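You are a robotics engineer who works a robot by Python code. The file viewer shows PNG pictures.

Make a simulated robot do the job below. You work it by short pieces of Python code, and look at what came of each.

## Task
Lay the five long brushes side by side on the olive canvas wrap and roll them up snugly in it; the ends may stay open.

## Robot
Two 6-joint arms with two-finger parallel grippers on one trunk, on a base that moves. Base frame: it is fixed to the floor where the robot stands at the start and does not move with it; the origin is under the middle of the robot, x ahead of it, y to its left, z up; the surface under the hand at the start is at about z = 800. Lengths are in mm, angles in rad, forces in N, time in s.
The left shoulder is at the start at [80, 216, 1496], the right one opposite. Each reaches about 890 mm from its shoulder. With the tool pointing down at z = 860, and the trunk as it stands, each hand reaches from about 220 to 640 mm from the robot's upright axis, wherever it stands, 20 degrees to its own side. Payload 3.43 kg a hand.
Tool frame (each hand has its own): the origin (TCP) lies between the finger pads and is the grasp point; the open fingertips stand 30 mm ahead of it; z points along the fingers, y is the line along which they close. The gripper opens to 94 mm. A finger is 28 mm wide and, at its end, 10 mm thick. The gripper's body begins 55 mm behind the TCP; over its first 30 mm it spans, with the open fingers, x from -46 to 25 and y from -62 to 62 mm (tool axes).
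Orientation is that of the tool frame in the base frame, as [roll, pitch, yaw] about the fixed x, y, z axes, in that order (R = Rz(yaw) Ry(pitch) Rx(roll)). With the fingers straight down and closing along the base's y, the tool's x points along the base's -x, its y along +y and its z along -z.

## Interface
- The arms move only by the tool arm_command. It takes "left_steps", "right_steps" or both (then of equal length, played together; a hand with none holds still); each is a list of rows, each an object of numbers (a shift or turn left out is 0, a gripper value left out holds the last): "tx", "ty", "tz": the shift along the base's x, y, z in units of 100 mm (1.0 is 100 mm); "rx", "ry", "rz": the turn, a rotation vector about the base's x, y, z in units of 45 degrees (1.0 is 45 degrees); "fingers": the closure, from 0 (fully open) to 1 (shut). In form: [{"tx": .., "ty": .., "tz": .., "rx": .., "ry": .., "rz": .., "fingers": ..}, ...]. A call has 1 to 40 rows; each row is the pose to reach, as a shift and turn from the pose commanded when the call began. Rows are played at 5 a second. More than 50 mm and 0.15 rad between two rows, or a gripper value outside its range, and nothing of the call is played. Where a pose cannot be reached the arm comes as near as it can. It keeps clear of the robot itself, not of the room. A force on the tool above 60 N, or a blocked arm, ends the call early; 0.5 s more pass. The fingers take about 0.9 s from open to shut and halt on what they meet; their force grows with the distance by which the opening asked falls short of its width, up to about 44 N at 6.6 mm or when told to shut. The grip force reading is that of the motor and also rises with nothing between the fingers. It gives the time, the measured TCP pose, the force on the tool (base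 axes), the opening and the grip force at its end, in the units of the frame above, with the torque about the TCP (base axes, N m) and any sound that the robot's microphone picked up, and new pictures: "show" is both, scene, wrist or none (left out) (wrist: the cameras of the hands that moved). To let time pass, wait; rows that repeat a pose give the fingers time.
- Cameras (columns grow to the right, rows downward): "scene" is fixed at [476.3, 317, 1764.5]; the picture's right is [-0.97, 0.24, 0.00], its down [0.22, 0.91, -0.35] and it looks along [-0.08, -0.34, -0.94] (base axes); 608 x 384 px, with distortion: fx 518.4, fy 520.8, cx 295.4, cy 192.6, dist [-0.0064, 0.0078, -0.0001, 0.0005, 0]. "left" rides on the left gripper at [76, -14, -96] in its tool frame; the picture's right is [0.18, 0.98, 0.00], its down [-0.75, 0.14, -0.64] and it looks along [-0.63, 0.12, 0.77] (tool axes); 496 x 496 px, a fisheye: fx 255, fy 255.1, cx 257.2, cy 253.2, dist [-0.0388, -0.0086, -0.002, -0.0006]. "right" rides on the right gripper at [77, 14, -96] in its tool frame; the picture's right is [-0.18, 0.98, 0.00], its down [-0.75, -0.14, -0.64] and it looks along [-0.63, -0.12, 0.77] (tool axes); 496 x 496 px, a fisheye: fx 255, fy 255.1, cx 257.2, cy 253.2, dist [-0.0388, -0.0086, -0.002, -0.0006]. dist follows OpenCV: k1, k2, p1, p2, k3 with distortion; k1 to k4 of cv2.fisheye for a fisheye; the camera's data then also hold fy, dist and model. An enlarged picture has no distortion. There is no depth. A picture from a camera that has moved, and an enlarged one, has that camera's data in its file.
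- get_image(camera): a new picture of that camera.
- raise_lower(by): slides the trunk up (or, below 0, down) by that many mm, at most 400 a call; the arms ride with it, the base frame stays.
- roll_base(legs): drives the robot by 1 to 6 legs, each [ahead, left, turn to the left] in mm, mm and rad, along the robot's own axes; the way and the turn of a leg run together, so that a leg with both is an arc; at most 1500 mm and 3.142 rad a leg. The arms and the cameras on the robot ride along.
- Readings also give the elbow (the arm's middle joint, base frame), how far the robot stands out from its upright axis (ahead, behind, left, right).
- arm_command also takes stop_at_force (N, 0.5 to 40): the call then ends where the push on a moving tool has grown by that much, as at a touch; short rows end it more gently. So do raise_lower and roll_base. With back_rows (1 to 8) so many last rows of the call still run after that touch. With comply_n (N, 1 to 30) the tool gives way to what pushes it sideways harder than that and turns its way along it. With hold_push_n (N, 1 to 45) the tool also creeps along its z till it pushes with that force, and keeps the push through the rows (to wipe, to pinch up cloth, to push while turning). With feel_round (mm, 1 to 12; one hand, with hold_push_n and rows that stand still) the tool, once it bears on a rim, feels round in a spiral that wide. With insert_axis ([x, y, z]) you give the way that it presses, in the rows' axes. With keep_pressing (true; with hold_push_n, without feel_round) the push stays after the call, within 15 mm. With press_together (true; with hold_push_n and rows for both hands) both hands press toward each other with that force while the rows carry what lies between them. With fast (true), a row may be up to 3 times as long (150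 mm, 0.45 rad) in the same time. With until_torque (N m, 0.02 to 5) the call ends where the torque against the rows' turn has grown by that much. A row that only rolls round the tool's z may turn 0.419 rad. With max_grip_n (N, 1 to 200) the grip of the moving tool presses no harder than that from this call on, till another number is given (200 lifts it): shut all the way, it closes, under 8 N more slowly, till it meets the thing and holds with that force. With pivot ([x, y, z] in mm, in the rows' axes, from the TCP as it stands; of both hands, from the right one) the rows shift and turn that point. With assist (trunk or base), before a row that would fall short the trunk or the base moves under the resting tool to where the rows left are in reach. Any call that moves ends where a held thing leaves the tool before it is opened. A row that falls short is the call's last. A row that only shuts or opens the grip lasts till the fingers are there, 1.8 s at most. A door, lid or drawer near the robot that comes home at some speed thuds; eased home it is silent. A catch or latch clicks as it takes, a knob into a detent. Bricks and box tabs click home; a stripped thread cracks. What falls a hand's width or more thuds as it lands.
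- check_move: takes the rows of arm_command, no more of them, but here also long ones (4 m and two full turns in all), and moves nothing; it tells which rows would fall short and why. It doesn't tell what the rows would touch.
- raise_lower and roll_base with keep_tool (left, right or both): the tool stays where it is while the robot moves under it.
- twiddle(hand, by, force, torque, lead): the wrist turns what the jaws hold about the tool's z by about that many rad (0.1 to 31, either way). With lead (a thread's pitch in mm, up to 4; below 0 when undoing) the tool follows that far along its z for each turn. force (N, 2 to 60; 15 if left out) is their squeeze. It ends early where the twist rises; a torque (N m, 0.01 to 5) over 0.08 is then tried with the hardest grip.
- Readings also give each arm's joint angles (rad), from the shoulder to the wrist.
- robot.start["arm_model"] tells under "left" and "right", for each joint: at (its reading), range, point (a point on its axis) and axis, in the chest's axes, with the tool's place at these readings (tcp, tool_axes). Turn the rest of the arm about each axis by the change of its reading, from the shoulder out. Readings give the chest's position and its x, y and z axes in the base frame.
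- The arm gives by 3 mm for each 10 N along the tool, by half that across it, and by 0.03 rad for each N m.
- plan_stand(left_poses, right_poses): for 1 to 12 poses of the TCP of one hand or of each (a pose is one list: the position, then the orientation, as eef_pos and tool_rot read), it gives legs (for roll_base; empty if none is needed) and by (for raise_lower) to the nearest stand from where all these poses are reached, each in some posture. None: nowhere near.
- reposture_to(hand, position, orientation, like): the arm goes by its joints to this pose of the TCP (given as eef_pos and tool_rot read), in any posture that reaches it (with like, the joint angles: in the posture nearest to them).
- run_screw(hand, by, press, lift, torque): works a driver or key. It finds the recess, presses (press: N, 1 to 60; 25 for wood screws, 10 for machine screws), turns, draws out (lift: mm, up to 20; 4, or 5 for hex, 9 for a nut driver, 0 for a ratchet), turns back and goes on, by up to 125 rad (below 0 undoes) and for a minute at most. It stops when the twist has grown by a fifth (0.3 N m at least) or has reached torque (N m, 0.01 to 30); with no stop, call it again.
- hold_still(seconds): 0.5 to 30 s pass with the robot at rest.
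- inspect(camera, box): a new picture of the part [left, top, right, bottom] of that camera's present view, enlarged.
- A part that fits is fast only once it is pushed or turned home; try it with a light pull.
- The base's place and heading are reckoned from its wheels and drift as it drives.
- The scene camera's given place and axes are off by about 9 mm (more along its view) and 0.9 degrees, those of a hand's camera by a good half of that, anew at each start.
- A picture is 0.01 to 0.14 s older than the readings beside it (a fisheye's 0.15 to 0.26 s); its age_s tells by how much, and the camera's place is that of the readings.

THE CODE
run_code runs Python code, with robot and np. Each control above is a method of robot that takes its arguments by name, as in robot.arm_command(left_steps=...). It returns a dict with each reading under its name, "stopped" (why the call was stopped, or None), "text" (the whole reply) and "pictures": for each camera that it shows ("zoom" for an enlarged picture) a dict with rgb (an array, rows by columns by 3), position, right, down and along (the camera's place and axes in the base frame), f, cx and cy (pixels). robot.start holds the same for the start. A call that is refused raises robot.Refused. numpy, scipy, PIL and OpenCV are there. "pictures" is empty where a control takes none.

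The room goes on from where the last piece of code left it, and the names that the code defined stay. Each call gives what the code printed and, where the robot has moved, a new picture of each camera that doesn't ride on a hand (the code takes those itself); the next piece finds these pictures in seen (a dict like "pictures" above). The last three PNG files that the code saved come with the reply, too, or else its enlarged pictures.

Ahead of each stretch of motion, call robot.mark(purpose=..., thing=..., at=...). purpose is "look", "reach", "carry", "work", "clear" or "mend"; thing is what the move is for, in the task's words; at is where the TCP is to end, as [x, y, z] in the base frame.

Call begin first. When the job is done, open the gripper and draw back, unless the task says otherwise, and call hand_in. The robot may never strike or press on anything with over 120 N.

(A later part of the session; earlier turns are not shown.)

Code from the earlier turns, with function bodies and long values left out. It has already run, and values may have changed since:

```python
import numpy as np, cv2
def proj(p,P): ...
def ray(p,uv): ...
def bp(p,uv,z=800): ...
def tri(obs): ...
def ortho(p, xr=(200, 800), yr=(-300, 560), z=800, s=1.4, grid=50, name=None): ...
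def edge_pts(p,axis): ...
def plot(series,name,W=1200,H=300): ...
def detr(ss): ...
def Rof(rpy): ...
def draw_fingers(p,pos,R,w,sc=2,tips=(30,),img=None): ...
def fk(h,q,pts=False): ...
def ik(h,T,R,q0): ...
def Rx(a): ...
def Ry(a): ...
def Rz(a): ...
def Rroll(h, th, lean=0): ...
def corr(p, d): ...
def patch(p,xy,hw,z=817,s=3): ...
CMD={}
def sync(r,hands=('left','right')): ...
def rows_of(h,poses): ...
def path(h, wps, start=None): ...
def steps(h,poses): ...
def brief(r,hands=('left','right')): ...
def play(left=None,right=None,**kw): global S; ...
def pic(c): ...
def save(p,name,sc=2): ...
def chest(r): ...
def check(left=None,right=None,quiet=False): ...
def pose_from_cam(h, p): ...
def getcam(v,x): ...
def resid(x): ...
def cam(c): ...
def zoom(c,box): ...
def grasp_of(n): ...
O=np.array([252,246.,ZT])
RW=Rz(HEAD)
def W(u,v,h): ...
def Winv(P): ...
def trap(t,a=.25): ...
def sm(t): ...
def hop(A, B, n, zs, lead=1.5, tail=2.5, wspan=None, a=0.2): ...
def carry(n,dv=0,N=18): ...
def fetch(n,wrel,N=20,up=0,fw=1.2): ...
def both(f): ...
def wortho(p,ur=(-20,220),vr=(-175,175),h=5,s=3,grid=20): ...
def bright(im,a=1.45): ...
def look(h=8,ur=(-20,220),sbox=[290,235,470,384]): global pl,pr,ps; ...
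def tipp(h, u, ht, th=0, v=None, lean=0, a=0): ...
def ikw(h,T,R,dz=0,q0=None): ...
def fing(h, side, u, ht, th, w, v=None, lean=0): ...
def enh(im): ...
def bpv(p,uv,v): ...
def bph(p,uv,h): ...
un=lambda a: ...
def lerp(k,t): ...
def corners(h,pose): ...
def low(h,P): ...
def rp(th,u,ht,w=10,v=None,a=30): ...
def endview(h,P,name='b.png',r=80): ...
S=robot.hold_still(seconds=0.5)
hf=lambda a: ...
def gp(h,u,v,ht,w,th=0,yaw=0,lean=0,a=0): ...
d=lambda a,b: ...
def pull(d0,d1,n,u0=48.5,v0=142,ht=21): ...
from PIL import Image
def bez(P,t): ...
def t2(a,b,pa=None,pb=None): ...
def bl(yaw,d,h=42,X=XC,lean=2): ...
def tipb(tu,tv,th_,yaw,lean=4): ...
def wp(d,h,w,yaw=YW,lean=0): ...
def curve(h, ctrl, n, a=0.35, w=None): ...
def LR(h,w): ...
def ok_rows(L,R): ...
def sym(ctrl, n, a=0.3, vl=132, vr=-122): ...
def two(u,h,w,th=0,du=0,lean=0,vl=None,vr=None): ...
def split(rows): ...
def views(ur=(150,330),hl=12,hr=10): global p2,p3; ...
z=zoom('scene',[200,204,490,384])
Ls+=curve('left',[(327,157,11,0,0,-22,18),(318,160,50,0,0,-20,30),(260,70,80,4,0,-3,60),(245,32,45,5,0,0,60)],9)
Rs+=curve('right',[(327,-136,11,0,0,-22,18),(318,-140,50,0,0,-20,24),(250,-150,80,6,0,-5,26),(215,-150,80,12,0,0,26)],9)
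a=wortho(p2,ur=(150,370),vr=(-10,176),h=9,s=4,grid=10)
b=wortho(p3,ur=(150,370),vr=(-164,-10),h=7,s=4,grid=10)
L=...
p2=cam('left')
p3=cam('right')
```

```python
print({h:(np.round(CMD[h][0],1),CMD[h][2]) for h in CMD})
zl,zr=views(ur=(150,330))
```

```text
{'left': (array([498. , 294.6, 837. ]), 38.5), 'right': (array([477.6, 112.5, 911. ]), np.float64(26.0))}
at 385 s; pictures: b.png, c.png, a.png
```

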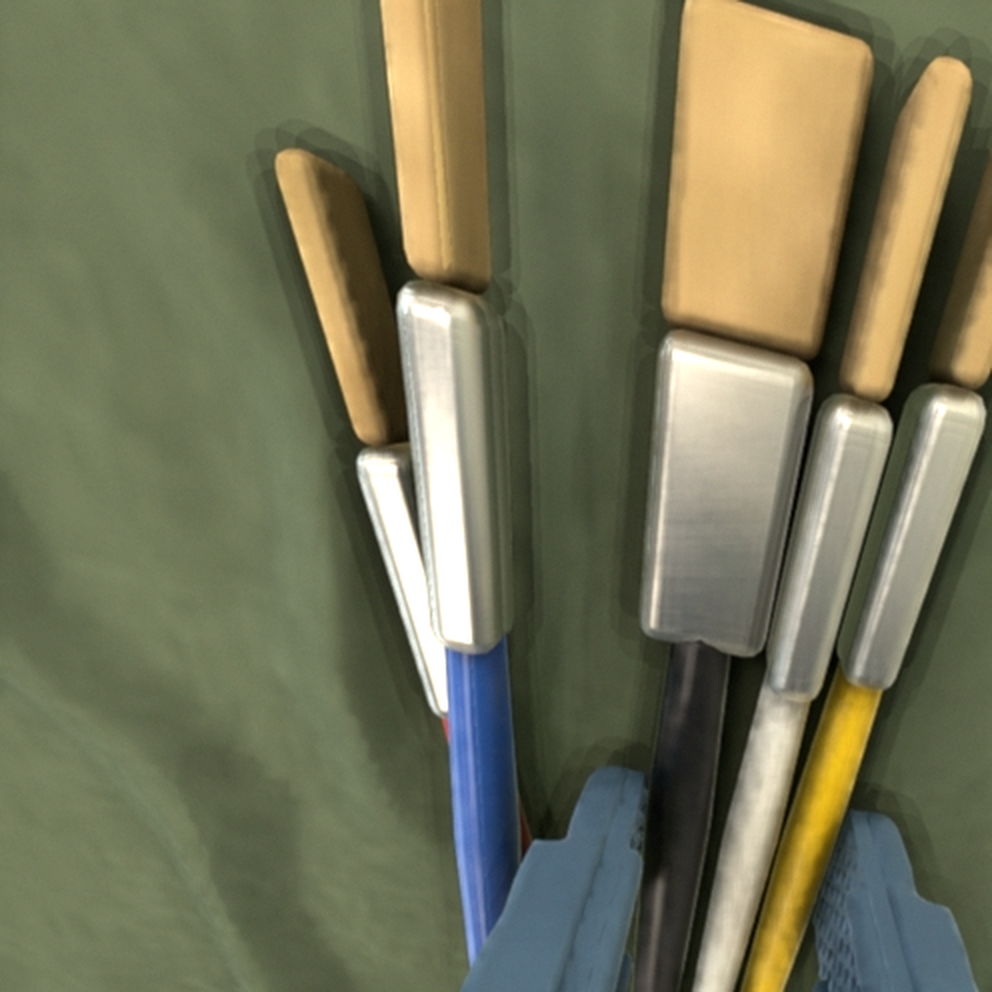

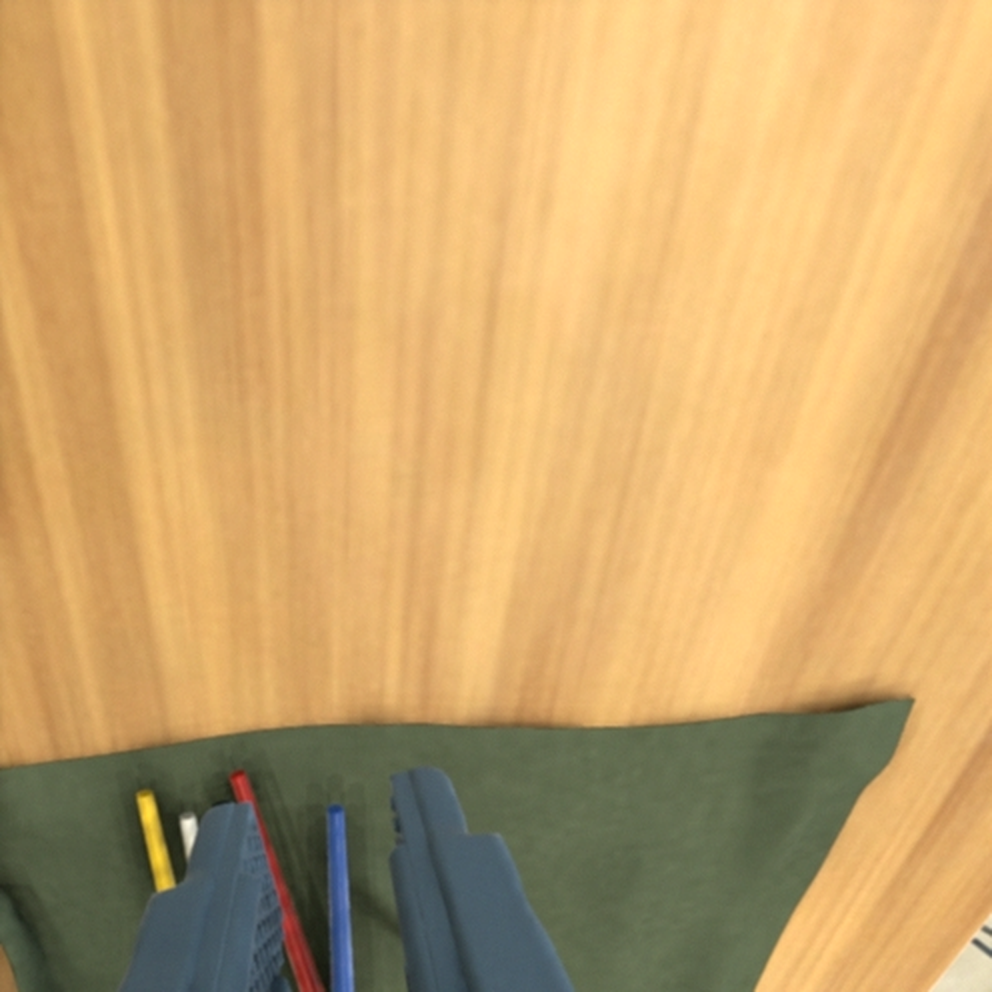

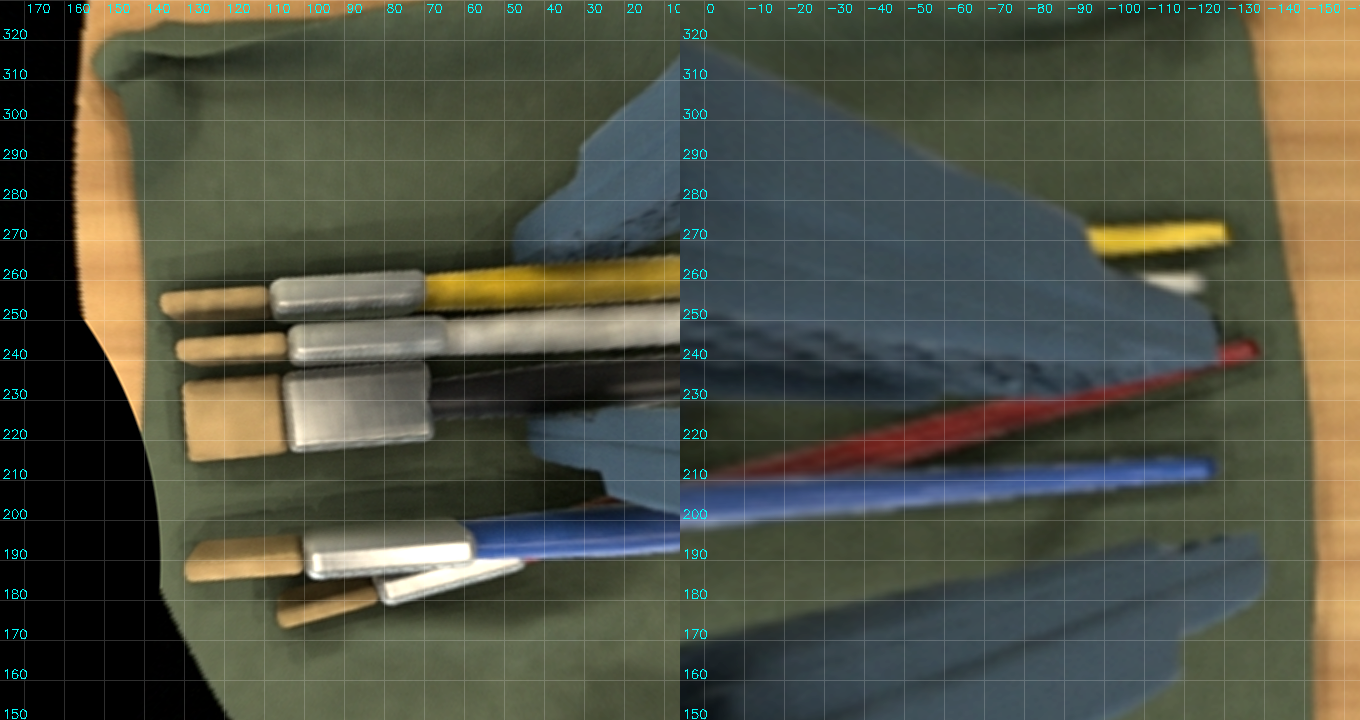

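```python
robot.mark(purpose='reach',thing='blue long brush',at=[float(x) for x in gp('left',199,28,15,24)[0]])
L=[gp('left',249,30,6.5,44,yaw=4.6),gp('left',249,30,9,44,yaw=4.6)]+curve('left',[(249,30,9,4.6,0,0,44),(249,30,52,4.6,0,0,44),(215,29,52,5,0,6,30),(200,28,42,5.3,0,8,24)],7)
L+= [L[-1]]
if check(left=L):
    play(left=L)
zl,zr=views(ur=(150,330),hl=18)
zs=zoom('scene',[230,90,390,250]) if False else None
ps=cam('scene'); print(proj(ps,W(220,0,10)))
```

```text
check 10 [(13.5, 0.034)] every row is in reach
t 388.0 stopped: None chest z 1468.9
  left [454.3, 289.7, 871.6] err [ 0.8  0.1 -1.1] [-0.003  0.004  0.001] w 23.7 gf 0.1 F [0.3, -0.3, 0.6] q [-0.4, 0.42, 0.0, 1.02, 0.07, -1.57, -1.09]
  | left joints allow a turn about the tool's z of: [1.92, -4.014]
[298.66109217 349.83606041]
at 388 s; pictures: scene, b.png, c.png, a.png
```

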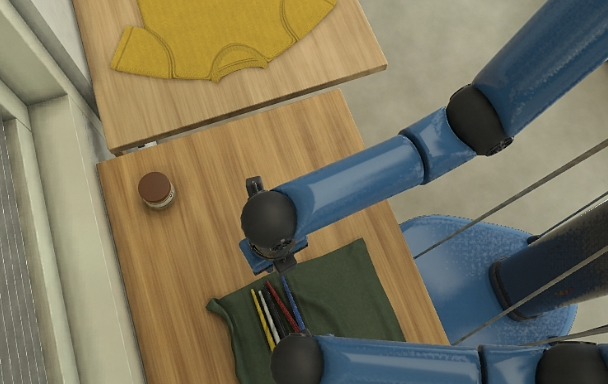

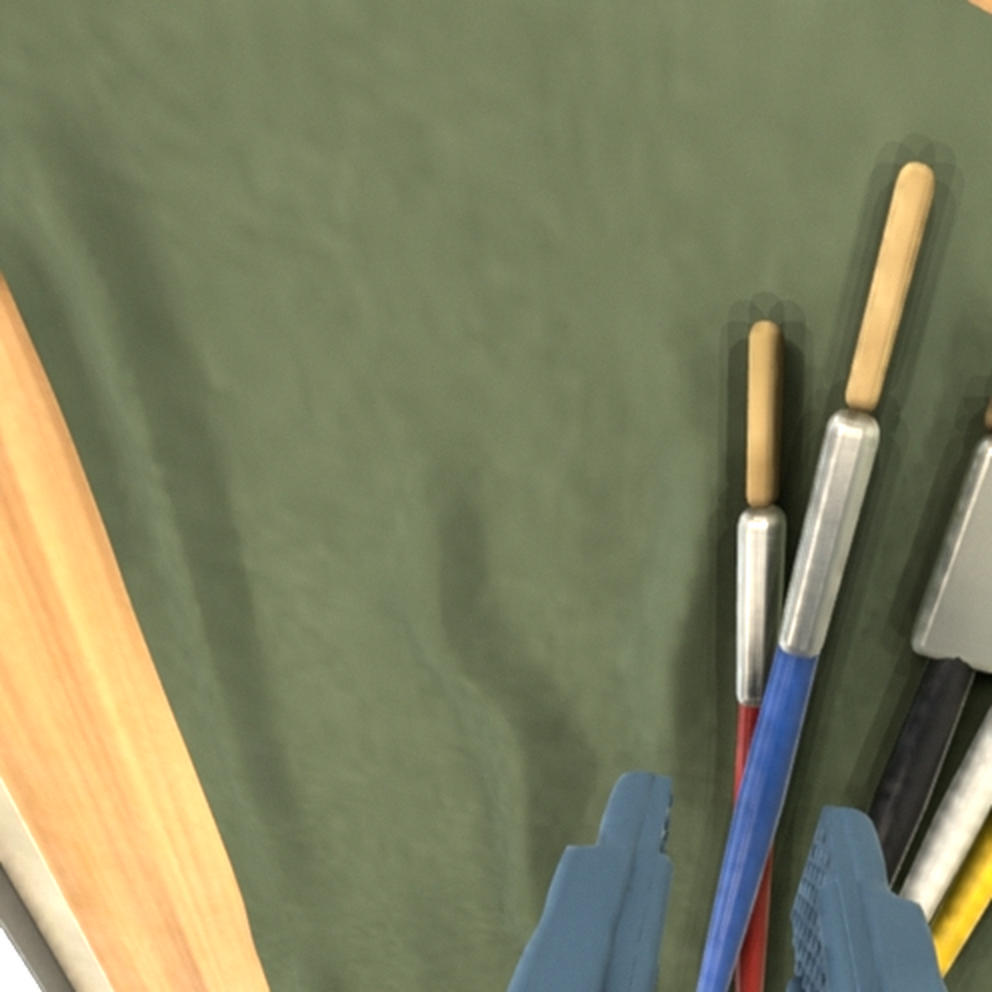

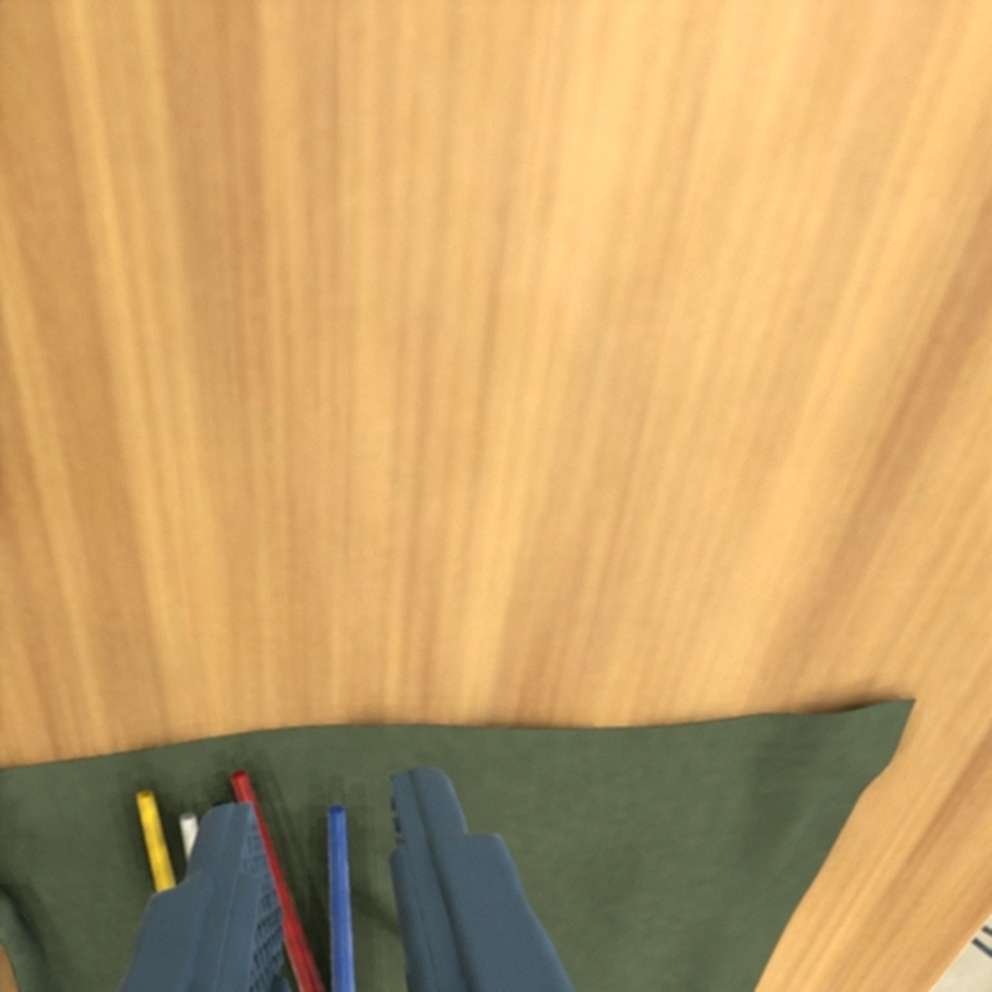

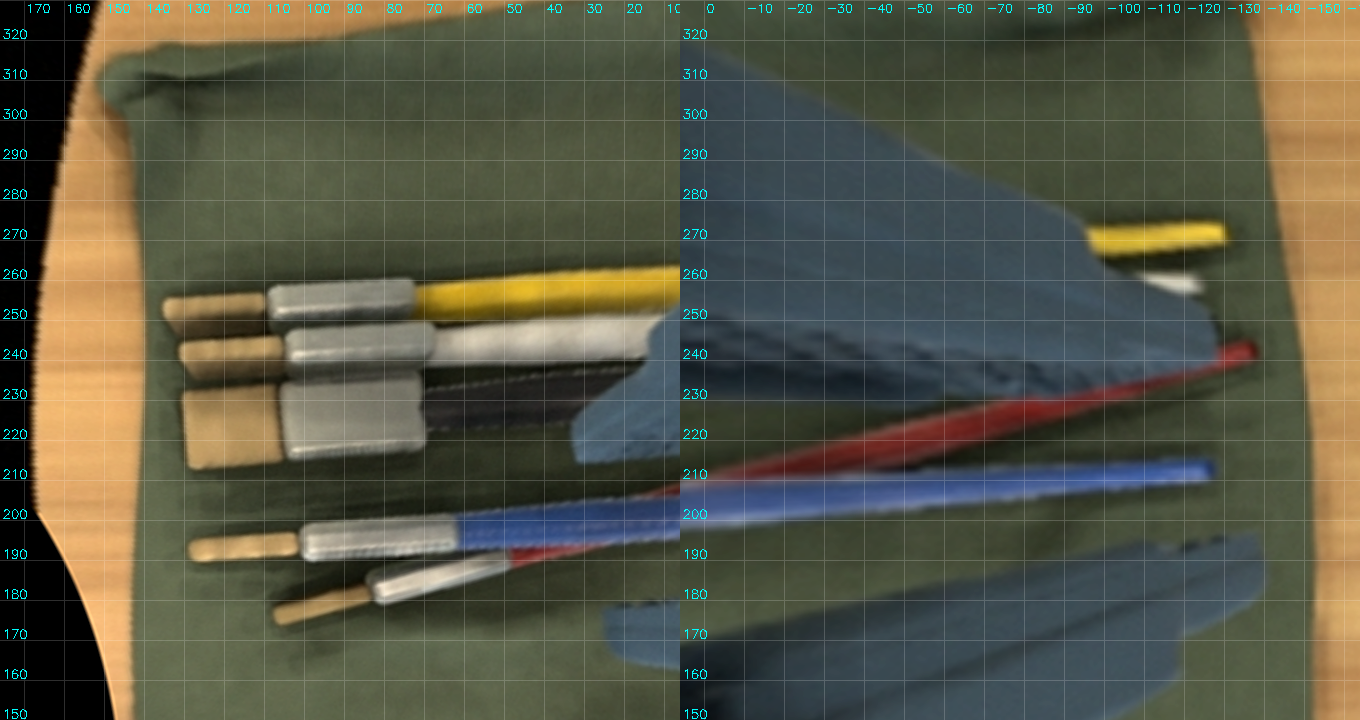

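```python
Tn=np.array(S['left_eef_pos']); Rn=Rof(S['left_tool_rot'])
Tp,Rp,_=gp('left',249,30,5,38.5,yaw=4.6)
def moved(p,Tn,Rn,Tp,Rp):
    q=dict(p); M=Rp@Rn.T
    q['position']=Tp+M@(np.array(p['position'])-Tn)
    for k in('right','down','along'): q[k]=M@np.array(p[k])
    return q
zp=moved(zl,Tn,Rn,Tp,Rp)
def rayd(p,xy):
    d=np.array(p['right'])*(xy[0]/2-p['cx'])/p['f']+np.array(p['down'])*(xy[1]/2-p['cy'])/p['f']+np.array(p['along']); return d/np.linalg.norm(d)
def axis2(pa,A,pb,B,vs):
    na=np.cross(rayd(pa,A[0]),rayd(pa,A[1])); nb=np.cross(rayd(pb,B[0]),rayd(pb,B[1]))
    out=[]
    for v in vs:
        M=np.array([na,nb,RW[:,1]]); b=np.array([na@pa['position'],nb@pb['position'],RW[:,1]@O+v])
        out.append(np.round(Winv(np.linalg.solve(M,b)),1))
    return out
print(zl['rgb'].shape, Winv(zp['position']),Winv(zl['position']))
print(axis2(zp,[(478,660),(488,850)],zl,[(795,665),(731,900)],[60,40,20,0]))
print(t2((455,285),(855,412),zp,zl), t2((472,648),(797,650),zp,zl))
print('red',t2((380,452),(761,512),zp,zl), t2((295,155),(764,325),zp,zl))
```

```text
(496, 496, 3) [228.52615764 100.57289979 123.46088751] [196.36507195 100.08240393 160.11675601]
[array([197.8,  60. ,  21.7]), array([198.9,  40. ,  21.1]), array([199.9,  20. ,  20.6]), array([201.,   0.,  20.])]
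(array([438.0726082 , 361.02462327, 820.52889067]), [np.float64(0.003422589399356953), np.float64(0.0034225893994015034)]) (array([444.0993875 , 323.66272672, 824.63217468]), [np.float64(0.4924396779891775), np.float64(0.49243967798922933)])
red (array([428.18116524, 341.42235631, 816.02822324]), [np.float64(0.27470710782366503), np.float64(0.2747071078237848)]) (array([419.01755022, 365.59116542, 814.72204152]), [np.float64(0.21488407134505355), np.float64(0.21488407134498702)])
at 388 s; pictures: none, as the robot has not moved
```

```python
L=curve('left',[(200,28,42,5.3,0,8,24),(199,29,30,4.6,0,8,22),(198.5,30,17,4.5,0,8,20)],4)
L+=[gp('left',198.5,30,17,20,th=8,yaw=4.5),gp('left',198.5,30,17,0,th=8,yaw=4.5)]
if check(left=L):
    play(left=L)
if 6<S['left_gripper_opening'] <13 if 'left_gripper_opening' in S else False: pass
print([k for k in S.keys()])
zl,zr=views(ur=(150,330),hl=18)
```

```text
check 6 [(7.9, 0.005)] every row is in reach
t 389.7 stopped: None chest z 1468.9
  left [451.4, 292.1, 846.8] err [-0.4  0.7 -0.9] [-0.004 -0.001 -0.003] w 10.1 gf 44.0 F [-0.7, -0.2, 0.4] q [-0.39, 0.44, 0.0, 0.91, 0.07, -1.47, -1.11]
  | left joints allow a turn about the tool's z of: [1.745, -4.014]
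['stopped', 'text', 'time_s', 'left_eef_pos', 'left_tool_rot', 'left_wrist_force', 'left_mean force', 'left_ft_torque', 'left_grip_width', 'left_grip_force', 'left_joint angles', 'left_elbow', 'right_eef_pos', 'right_tool_rot', 'right_wrist_force', 'right_mean force', 'right_ft_torque', 'right_grip_width', 'right_grip_force', 'right_joint angles', 'right_elbow', "left joints allow a turn about the tool's z of", 'trunk travel left (down, up)', 'robot x, y, heading', 'stands out', 'chest position', 'chest axes', 'pictures']
at 390 s; pictures: scene, b.png, c.png, a.png
```

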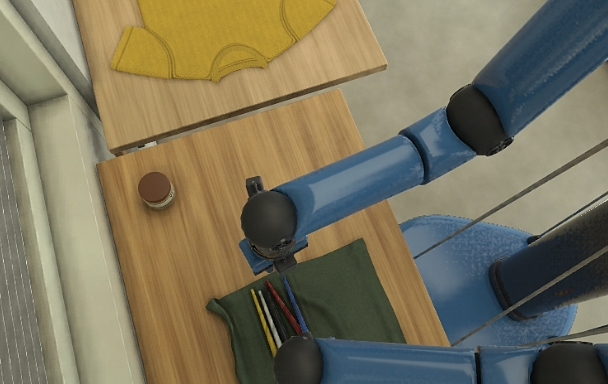

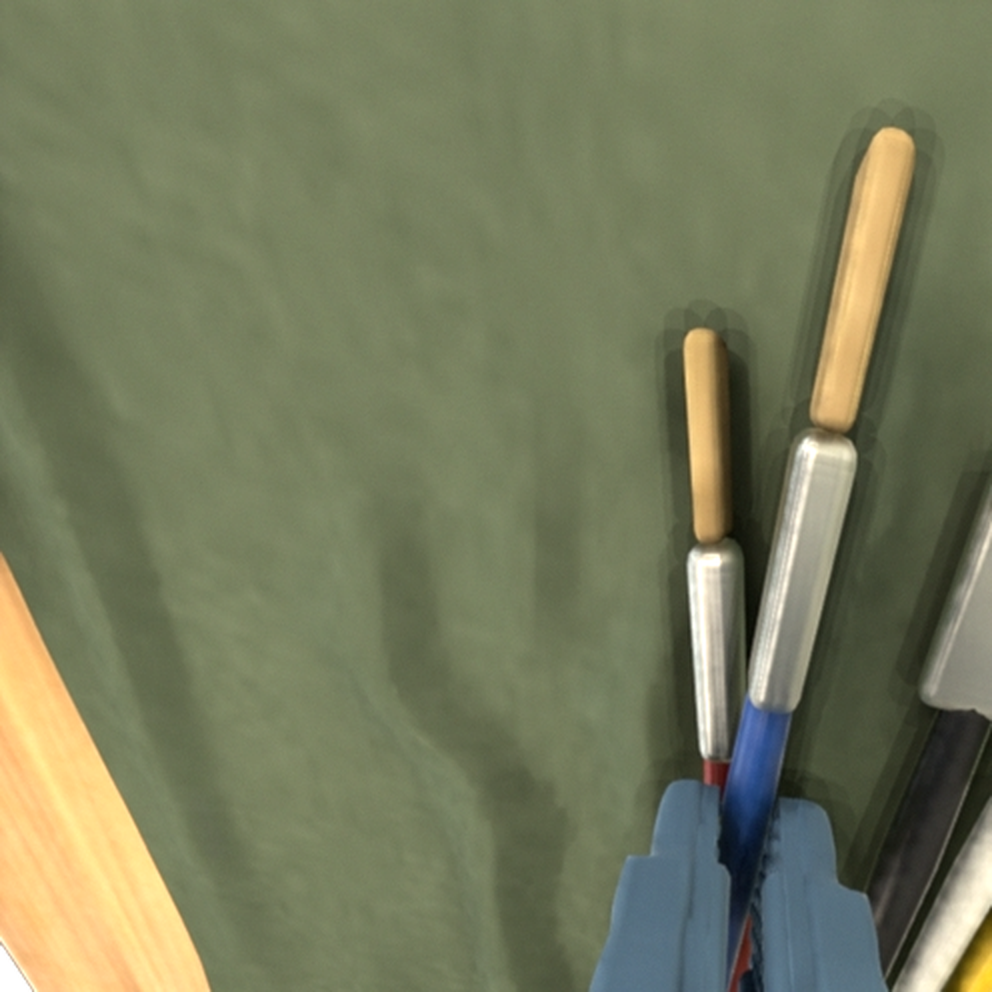

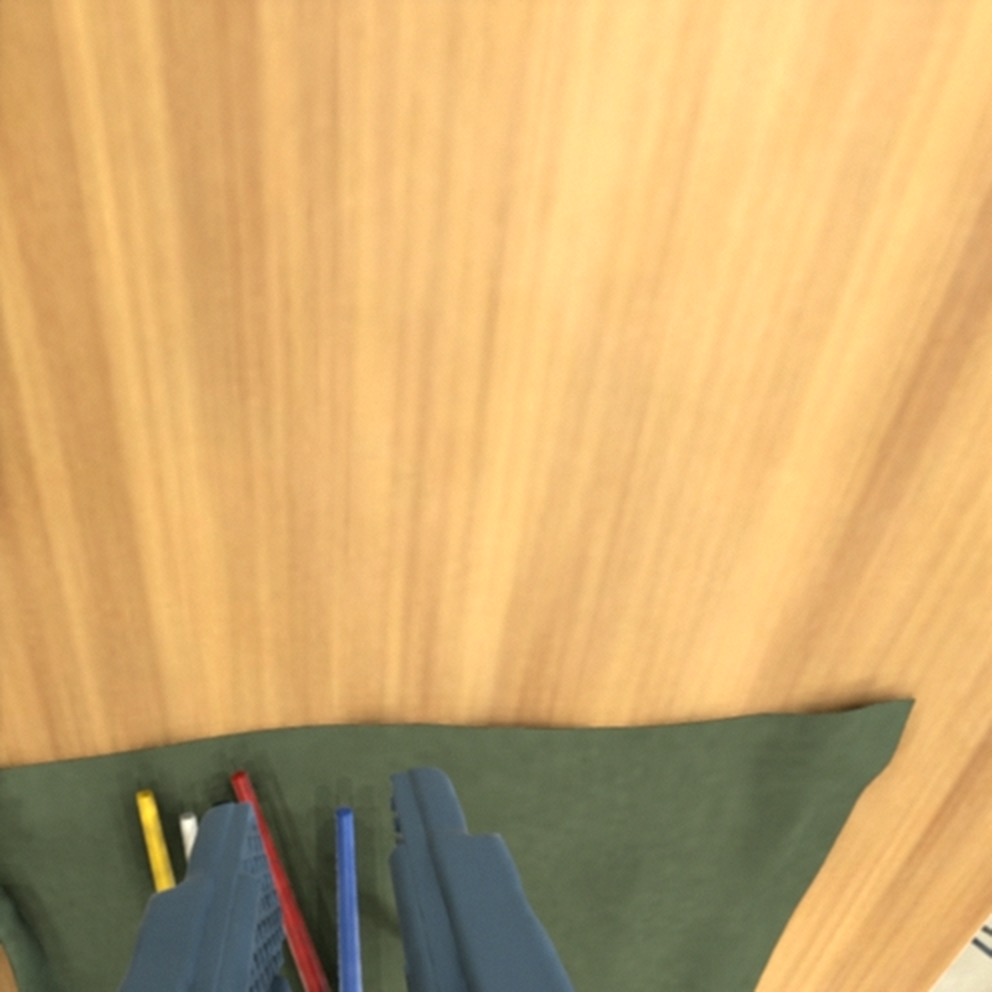

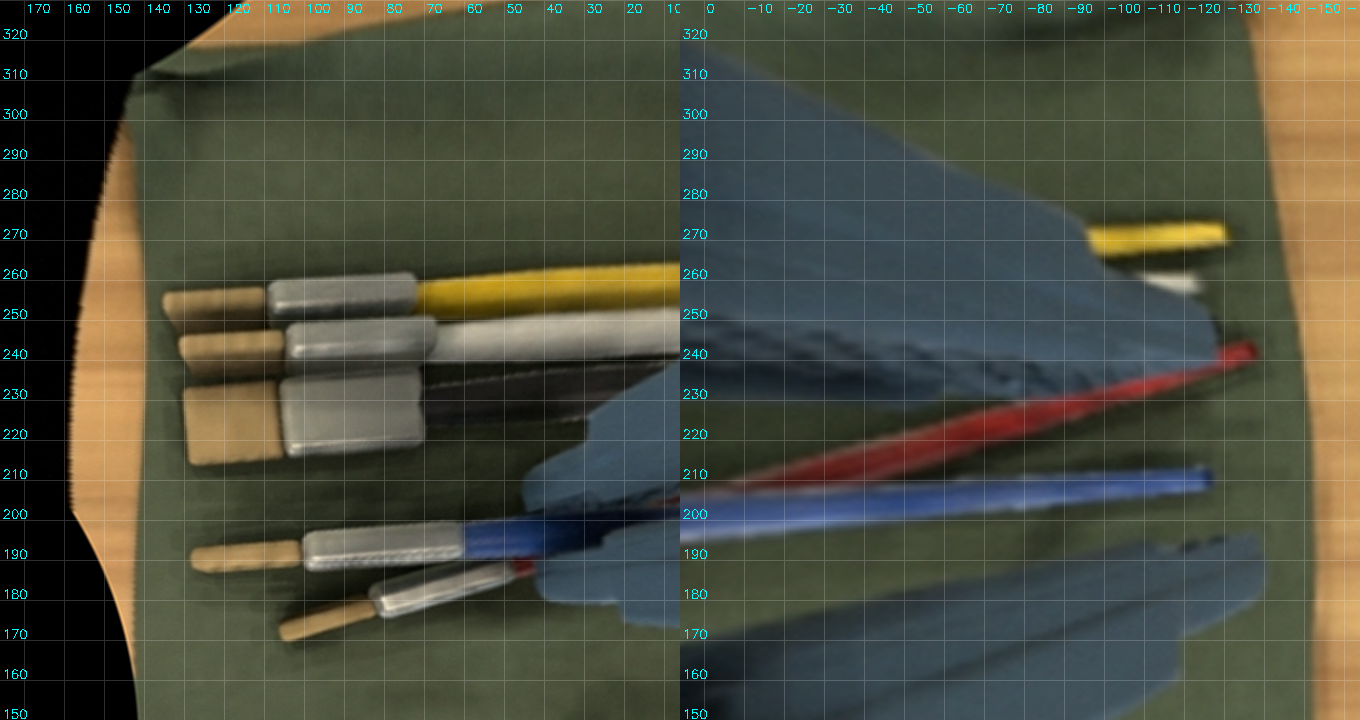

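```python
robot.mark(purpose='reach',thing='red long brush',at=[float(x) for x in gp('right',201,5,4,24)[0]])
L=curve('left',[(198.5,30,17,4.5,0,8,0),(198,30,55,4.5,0,8,0),(175,90,60,4.5,0,4,0),(150,140,55,4.5,0,0,0)],9)
L+=[L[-1]]*4
R=[gp('right',215,-150,80,26,yaw=12)]*3+curve('right',[(215,-150,80,12,0,0,26),(212,-90,82,14,0,0,26),(204,-10,70,16,0,0,24),(201,3,38,16,0,0,24)],9)
R+=[R[-1]]
if check(left=L,right=R):
    play(left=L,right=R)
p3=cam('right'); zr=zoom('right',[180,40,400,260])
Image.fromarray(bright(zr['rgb'],1.6)).resize((992,992),Image.LANCZOS).save('c.png')
Image.fromarray(wortho(p3,ur=(150,330),vr=(-164,60),h=9,s=4,grid=10)).save('a.png')
p2=cam('left'); Image.fromarray(bright(p2['rgb'],1.4)).resize((992,992),Image.LANCZOS).save('b.png')
```

```text
check 13 [(22.6, 0.026), (27.1, 0.013)] every row is in reach
t 392.8 stopped: None chest z 1468.9
  left [390.7, 396.2, 886.1] err [-0.4 -0.7  0.1] [-0.004  0.001 -0.004] w 10.1 gf 43.9 F [-0.2, 1.3, -0.6] q [-0.22, 0.07, 0.0, 1.56, 0.0, -1.63, -1.28]
  right [451.8, 265.5, 867.2] err [-0.4  1.4 -1.8] [ 0.006  0.003 -0.001] w 24.2 gf 0.0 F [-1.2, 0.2, -0.4] q [-0.47, 0.36, 0.0, 1.1, 0.01, -1.47, -1.38]
  | left joints allow a turn about the tool's z of: [1.571, -4.189]
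  | right joints allow a turn about the tool's z of: [4.363, -1.571]
at 393 s; pictures: scene, c.png, a.png, b.png
```

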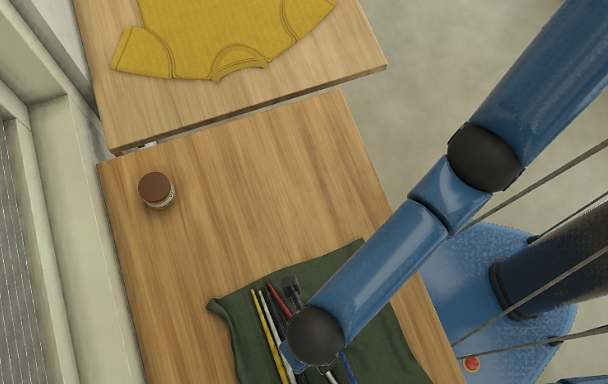

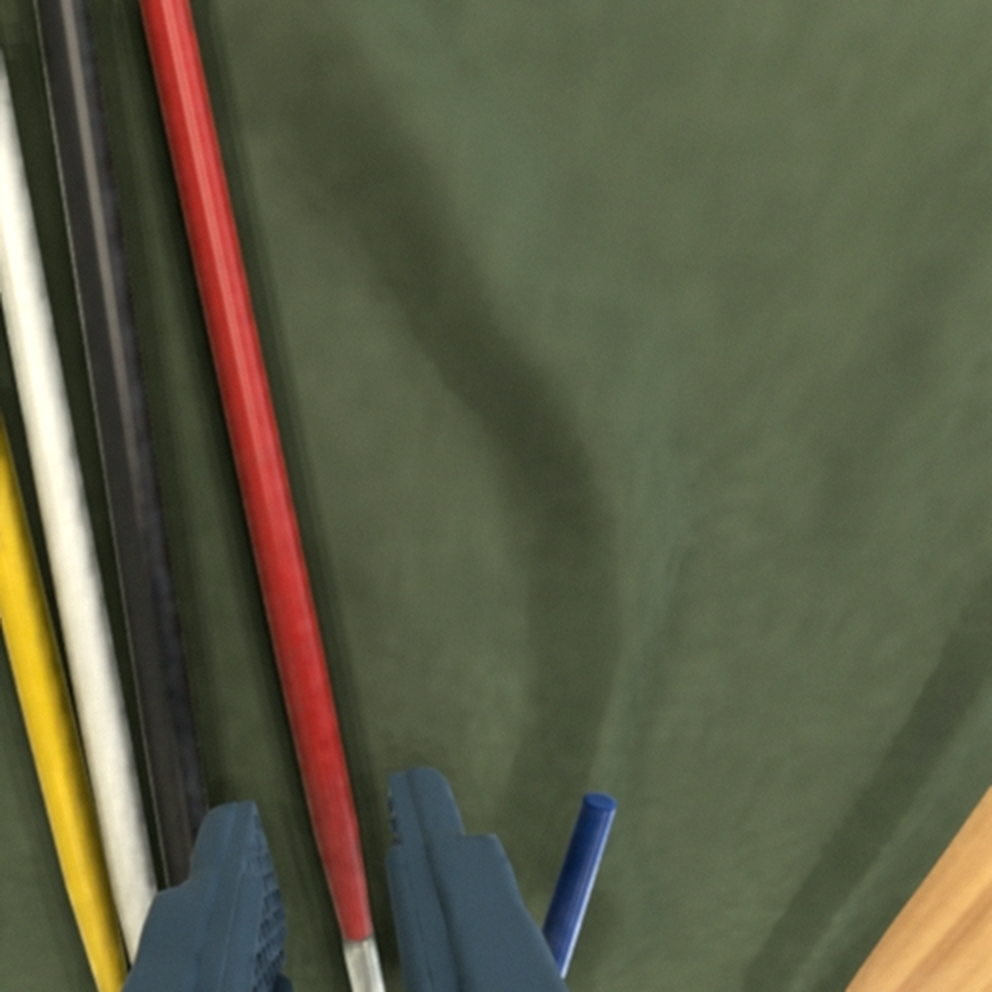

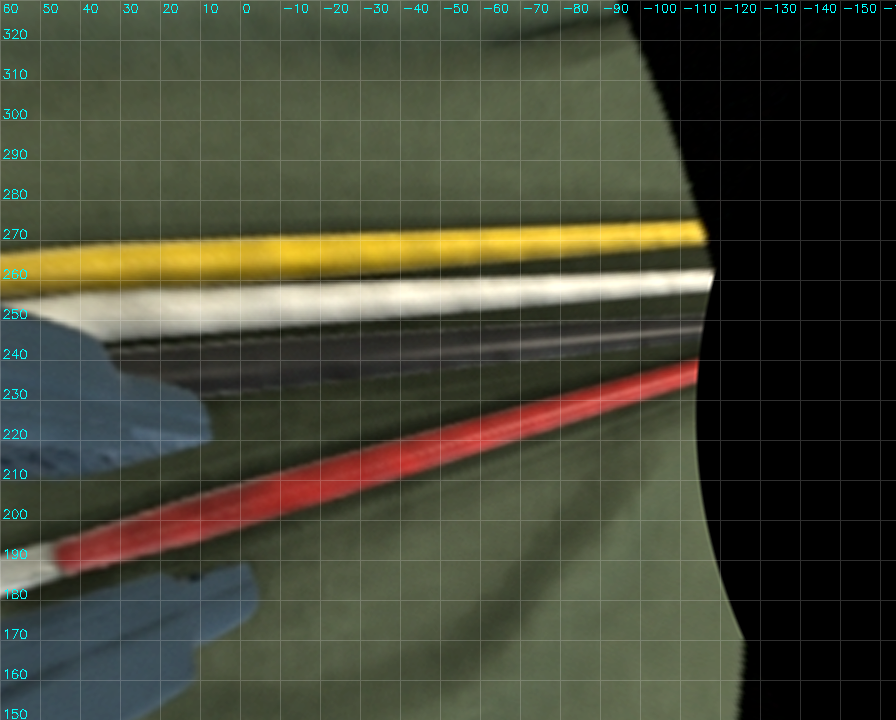

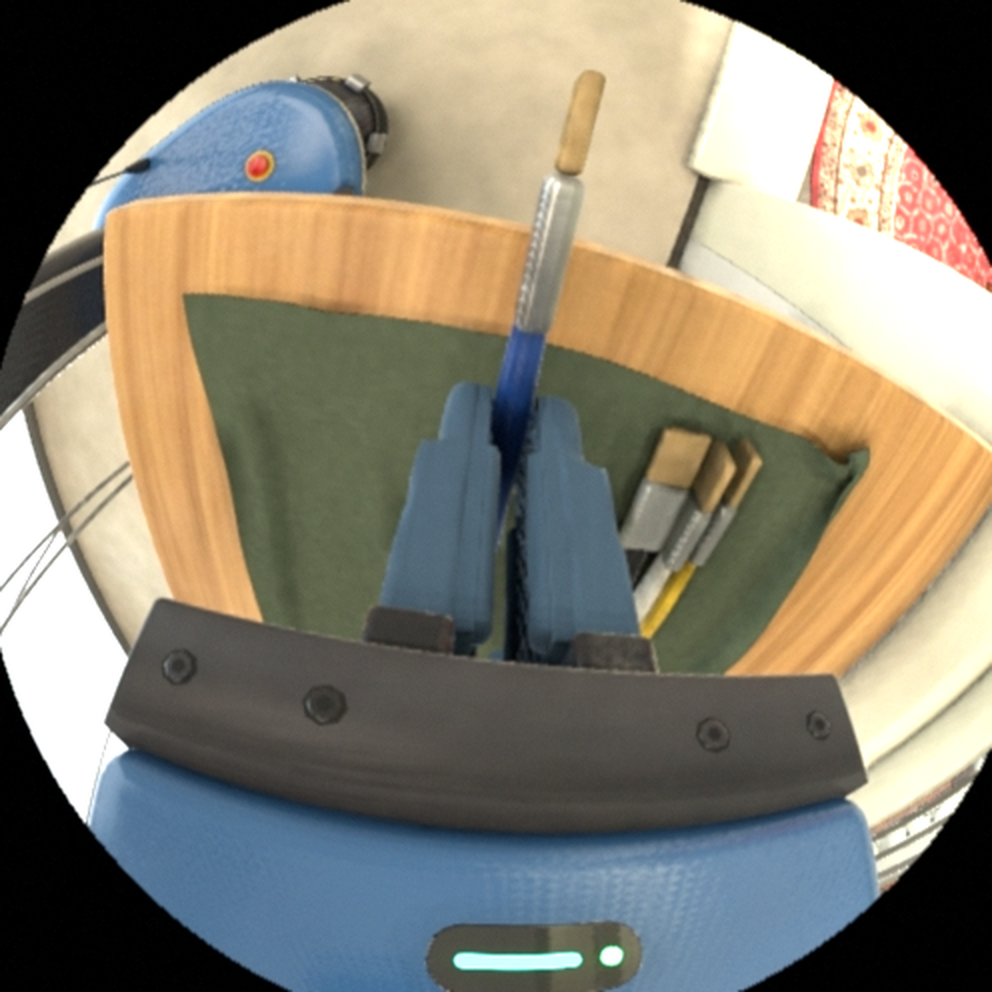

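```python
R=curve('right',[(201,3,38,16,0,0,24),(203,3,22,16,0,0,22),(203.3,3,6,16.2,0,0,20)],4)
R+=[gp('right',203.3,3,6,20,yaw=16.2),gp('right',203.3,3,6,0,yaw=16.2)]
L=curve('left',[(150,140,55,4.5,0,0,0),(136,142,55,4.5,0,0,0)],3); L+=[L[-1]]*3
if check(left=L,right=R):
    play(left=L,right=R)
print(S['right_grip_width'])
if 8<S['right_grip_width']<12.5:
    robot.mark(purpose='carry',thing='red long brush',at=[float(x) for x in gp('right',244,18,18,0)[0]])
    R=curve('right',[(203.3,3,6,16.2,0,0,0),(203.3,3,42,16.2,0,0,0),(236,16,44,5,0,0,0),(244,18,30,4.5,0,0,0)],7); R+=[R[-1]]
    if check(right=R): play(right=R)
p3=cam('right'); zr=zoom('right',[150,40,370,260])
Image.fromarray(bright(zr['rgb'],1.6)).resize((992,992),Image.LANCZOS).save('c.png')
Image.fromarray(np.hstack([wortho(p3,ur=(200,300),vr=(-110,60),h=9,s=4,grid=10),wortho(p3,ur=(200,300),vr=(-110,60),h=33,s=4,grid=10)])).save('a.png')
p2=cam('left'); zl=zoom('left',[270,190,410,330]); Image.fromarray(bright(zl['rgb'],1.4)).resize((992,992),Image.LANCZOS).save('b.png')
```

```text
check 6 [(6.1, 0.0), (10.0, 0.001)] every row is in reach
t 394.7 stopped: None chest z 1468.9
  left [378.2, 397.9, 884.6] err [ 1.2  0.1 -1.4] [-0.004  0.001 -0.004] w 10.1 gf 43.7 F [0.3, 0.3, -0.2] q [-0.22, 0.03, 0.0, 1.61, 0.0, -1.64, -1.28]
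  right [453.8, 266.3, 834.6] err [-0.7  2.1 -2.4] [ 0.003 -0.    -0.003] w 10.0 gf 44.1 F [-0.5, 0.3, -0.9] q [-0.47, 0.4, 0.0, 0.94, 0.0, -1.34, -1.38]
  | left joints allow a turn about the tool's z of: [1.571, -4.189]
  | right joints allow a turn about the tool's z of: [4.363, -1.571]
10.0
check 8 [(12.1, 0.056)] every row is in reach
t 396.7 stopped: None chest z 1468.9
  right [495.2, 283.0, 858.2] err [ 1.2  0.8 -2.8] [0.003 0.005 0.002] w 10.0 gf 43.8 F [-0.1, -0.7, 0.2] q [-0.45, 0.55, 0.0, 0.77, 0.0, -1.32, -1.2]
  | right joints allow a turn about the tool's z of: [4.189, -1.745]
at 397 s; pictures: scene, c.png, a.png, b.png
```

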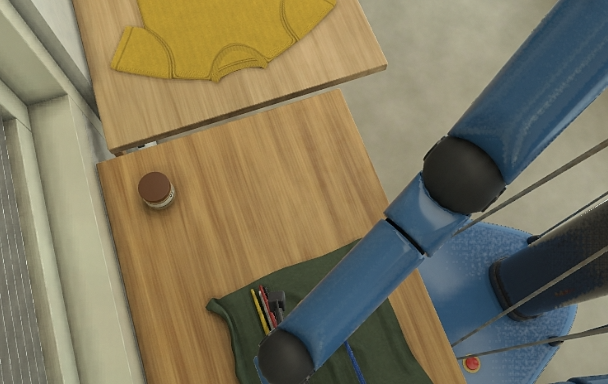

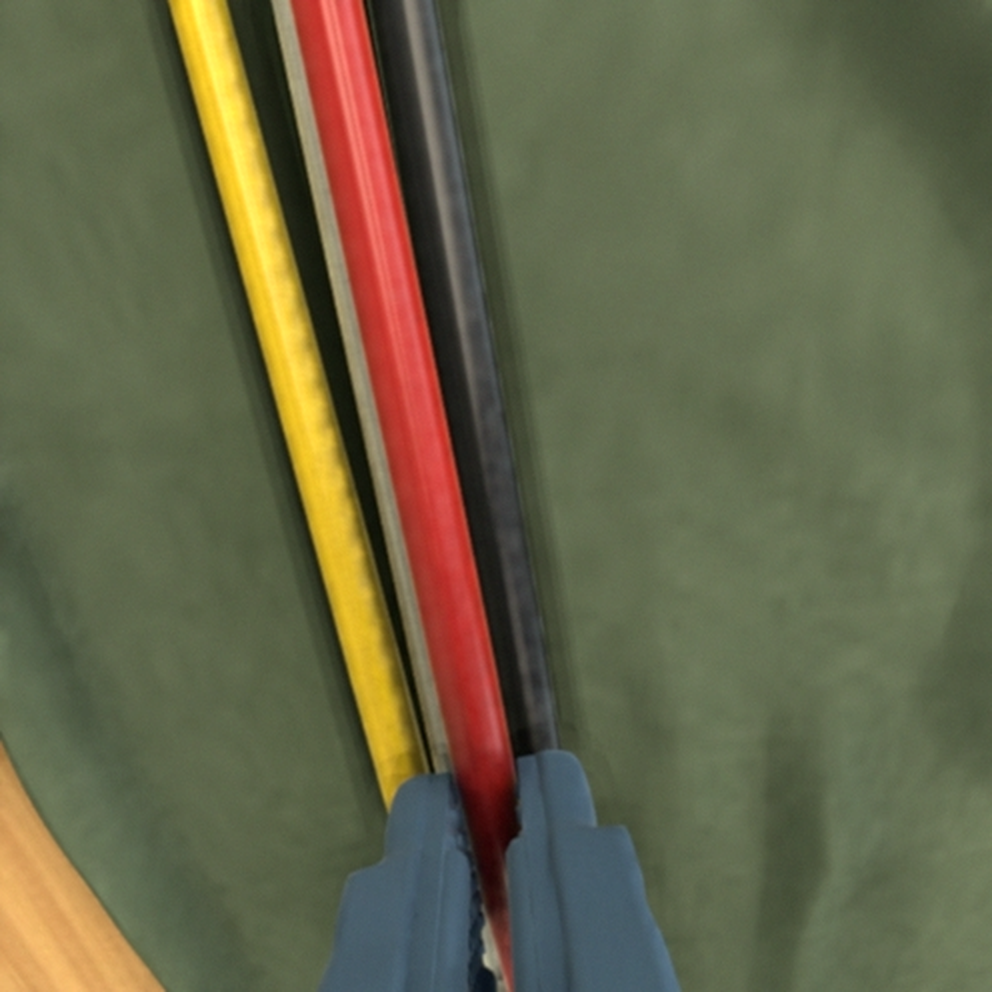

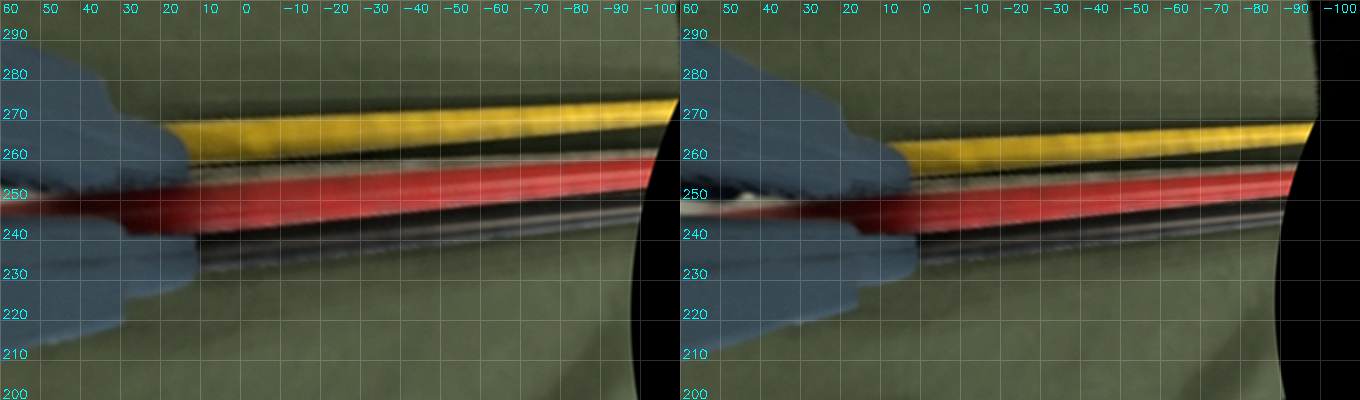

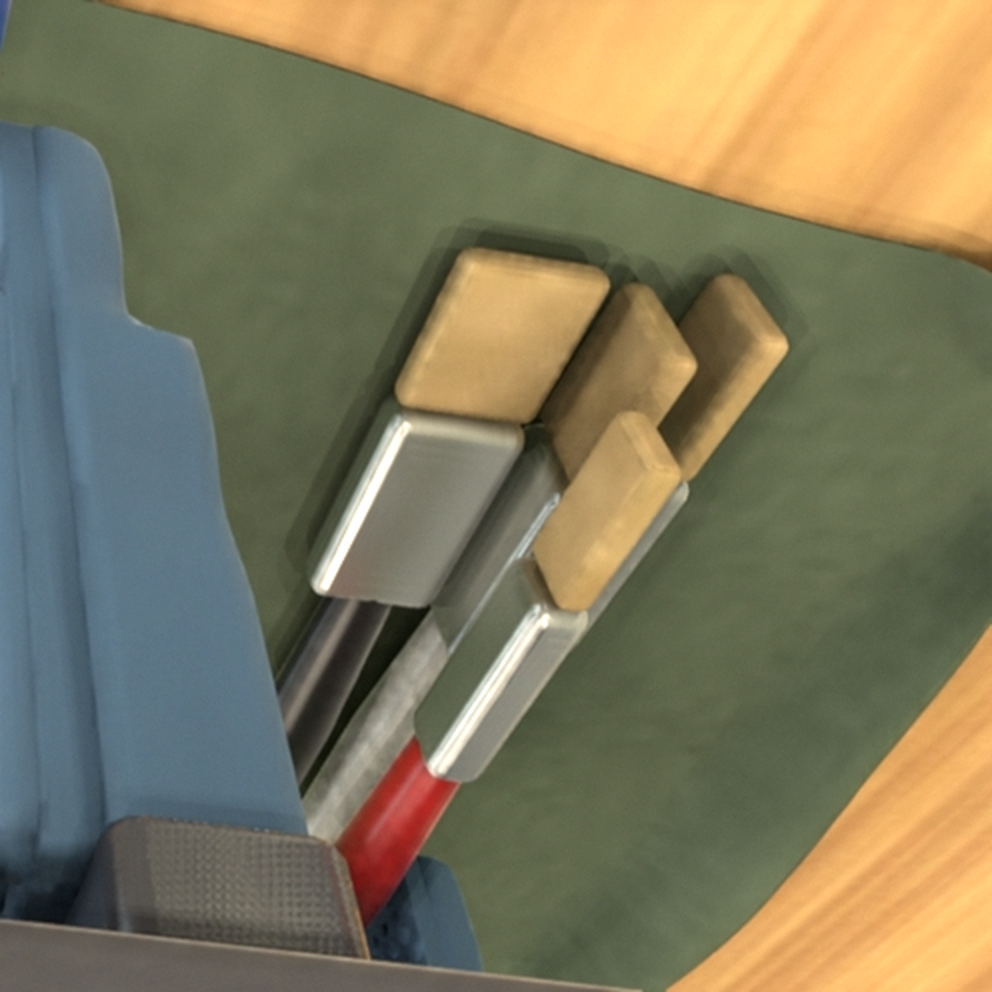

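```python
R=[gp('right',242.5,19,26,0,yaw=4.5),gp('right',242,19,22,0,yaw=4.5),gp('right',242,19,20,0,yaw=4.5),gp('right',242,19,20,0,yaw=4.5)]
if check(right=R): play(right=R)
p3=cam('right'); zr=zoom('right',[150,40,370,260])
Image.fromarray(bright(zr['rgb'],1.6)).resize((992,992),Image.LANCZOS).save('c.png')
Image.fromarray(np.hstack([wortho(p3,ur=(200,300),vr=(-110,60),h=9,s=4,grid=10),wortho(p3,ur=(200,300),vr=(-110,60),h=22,s=4,grid=10)])).save('a.png')
p2=cam('left'); zl=zoom('left',[270,190,410,330]); Image.fromarray(bright(zl['rgb'],1.4)).resize((992,992),Image.LANCZOS).save('b.png')
```

```text
check 4 [(4.4, 0.0)] every row is in reach
t 397.5 stopped: None chest z 1468.9
  right [495.0, 284.0, 849.6] err [ 3.1  0.9 -1.4] [0.003 0.004 0.002] w 10.0 gf 44.0 F [-0.1, -0.1, 0.4] q [-0.46, 0.56, 0.0, 0.72, 0.0, -1.28, -1.2]
  | right joints allow a turn about the tool's z of: [4.189, -1.745]
at 398 s; pictures: scene, c.png, a.png, b.png
```

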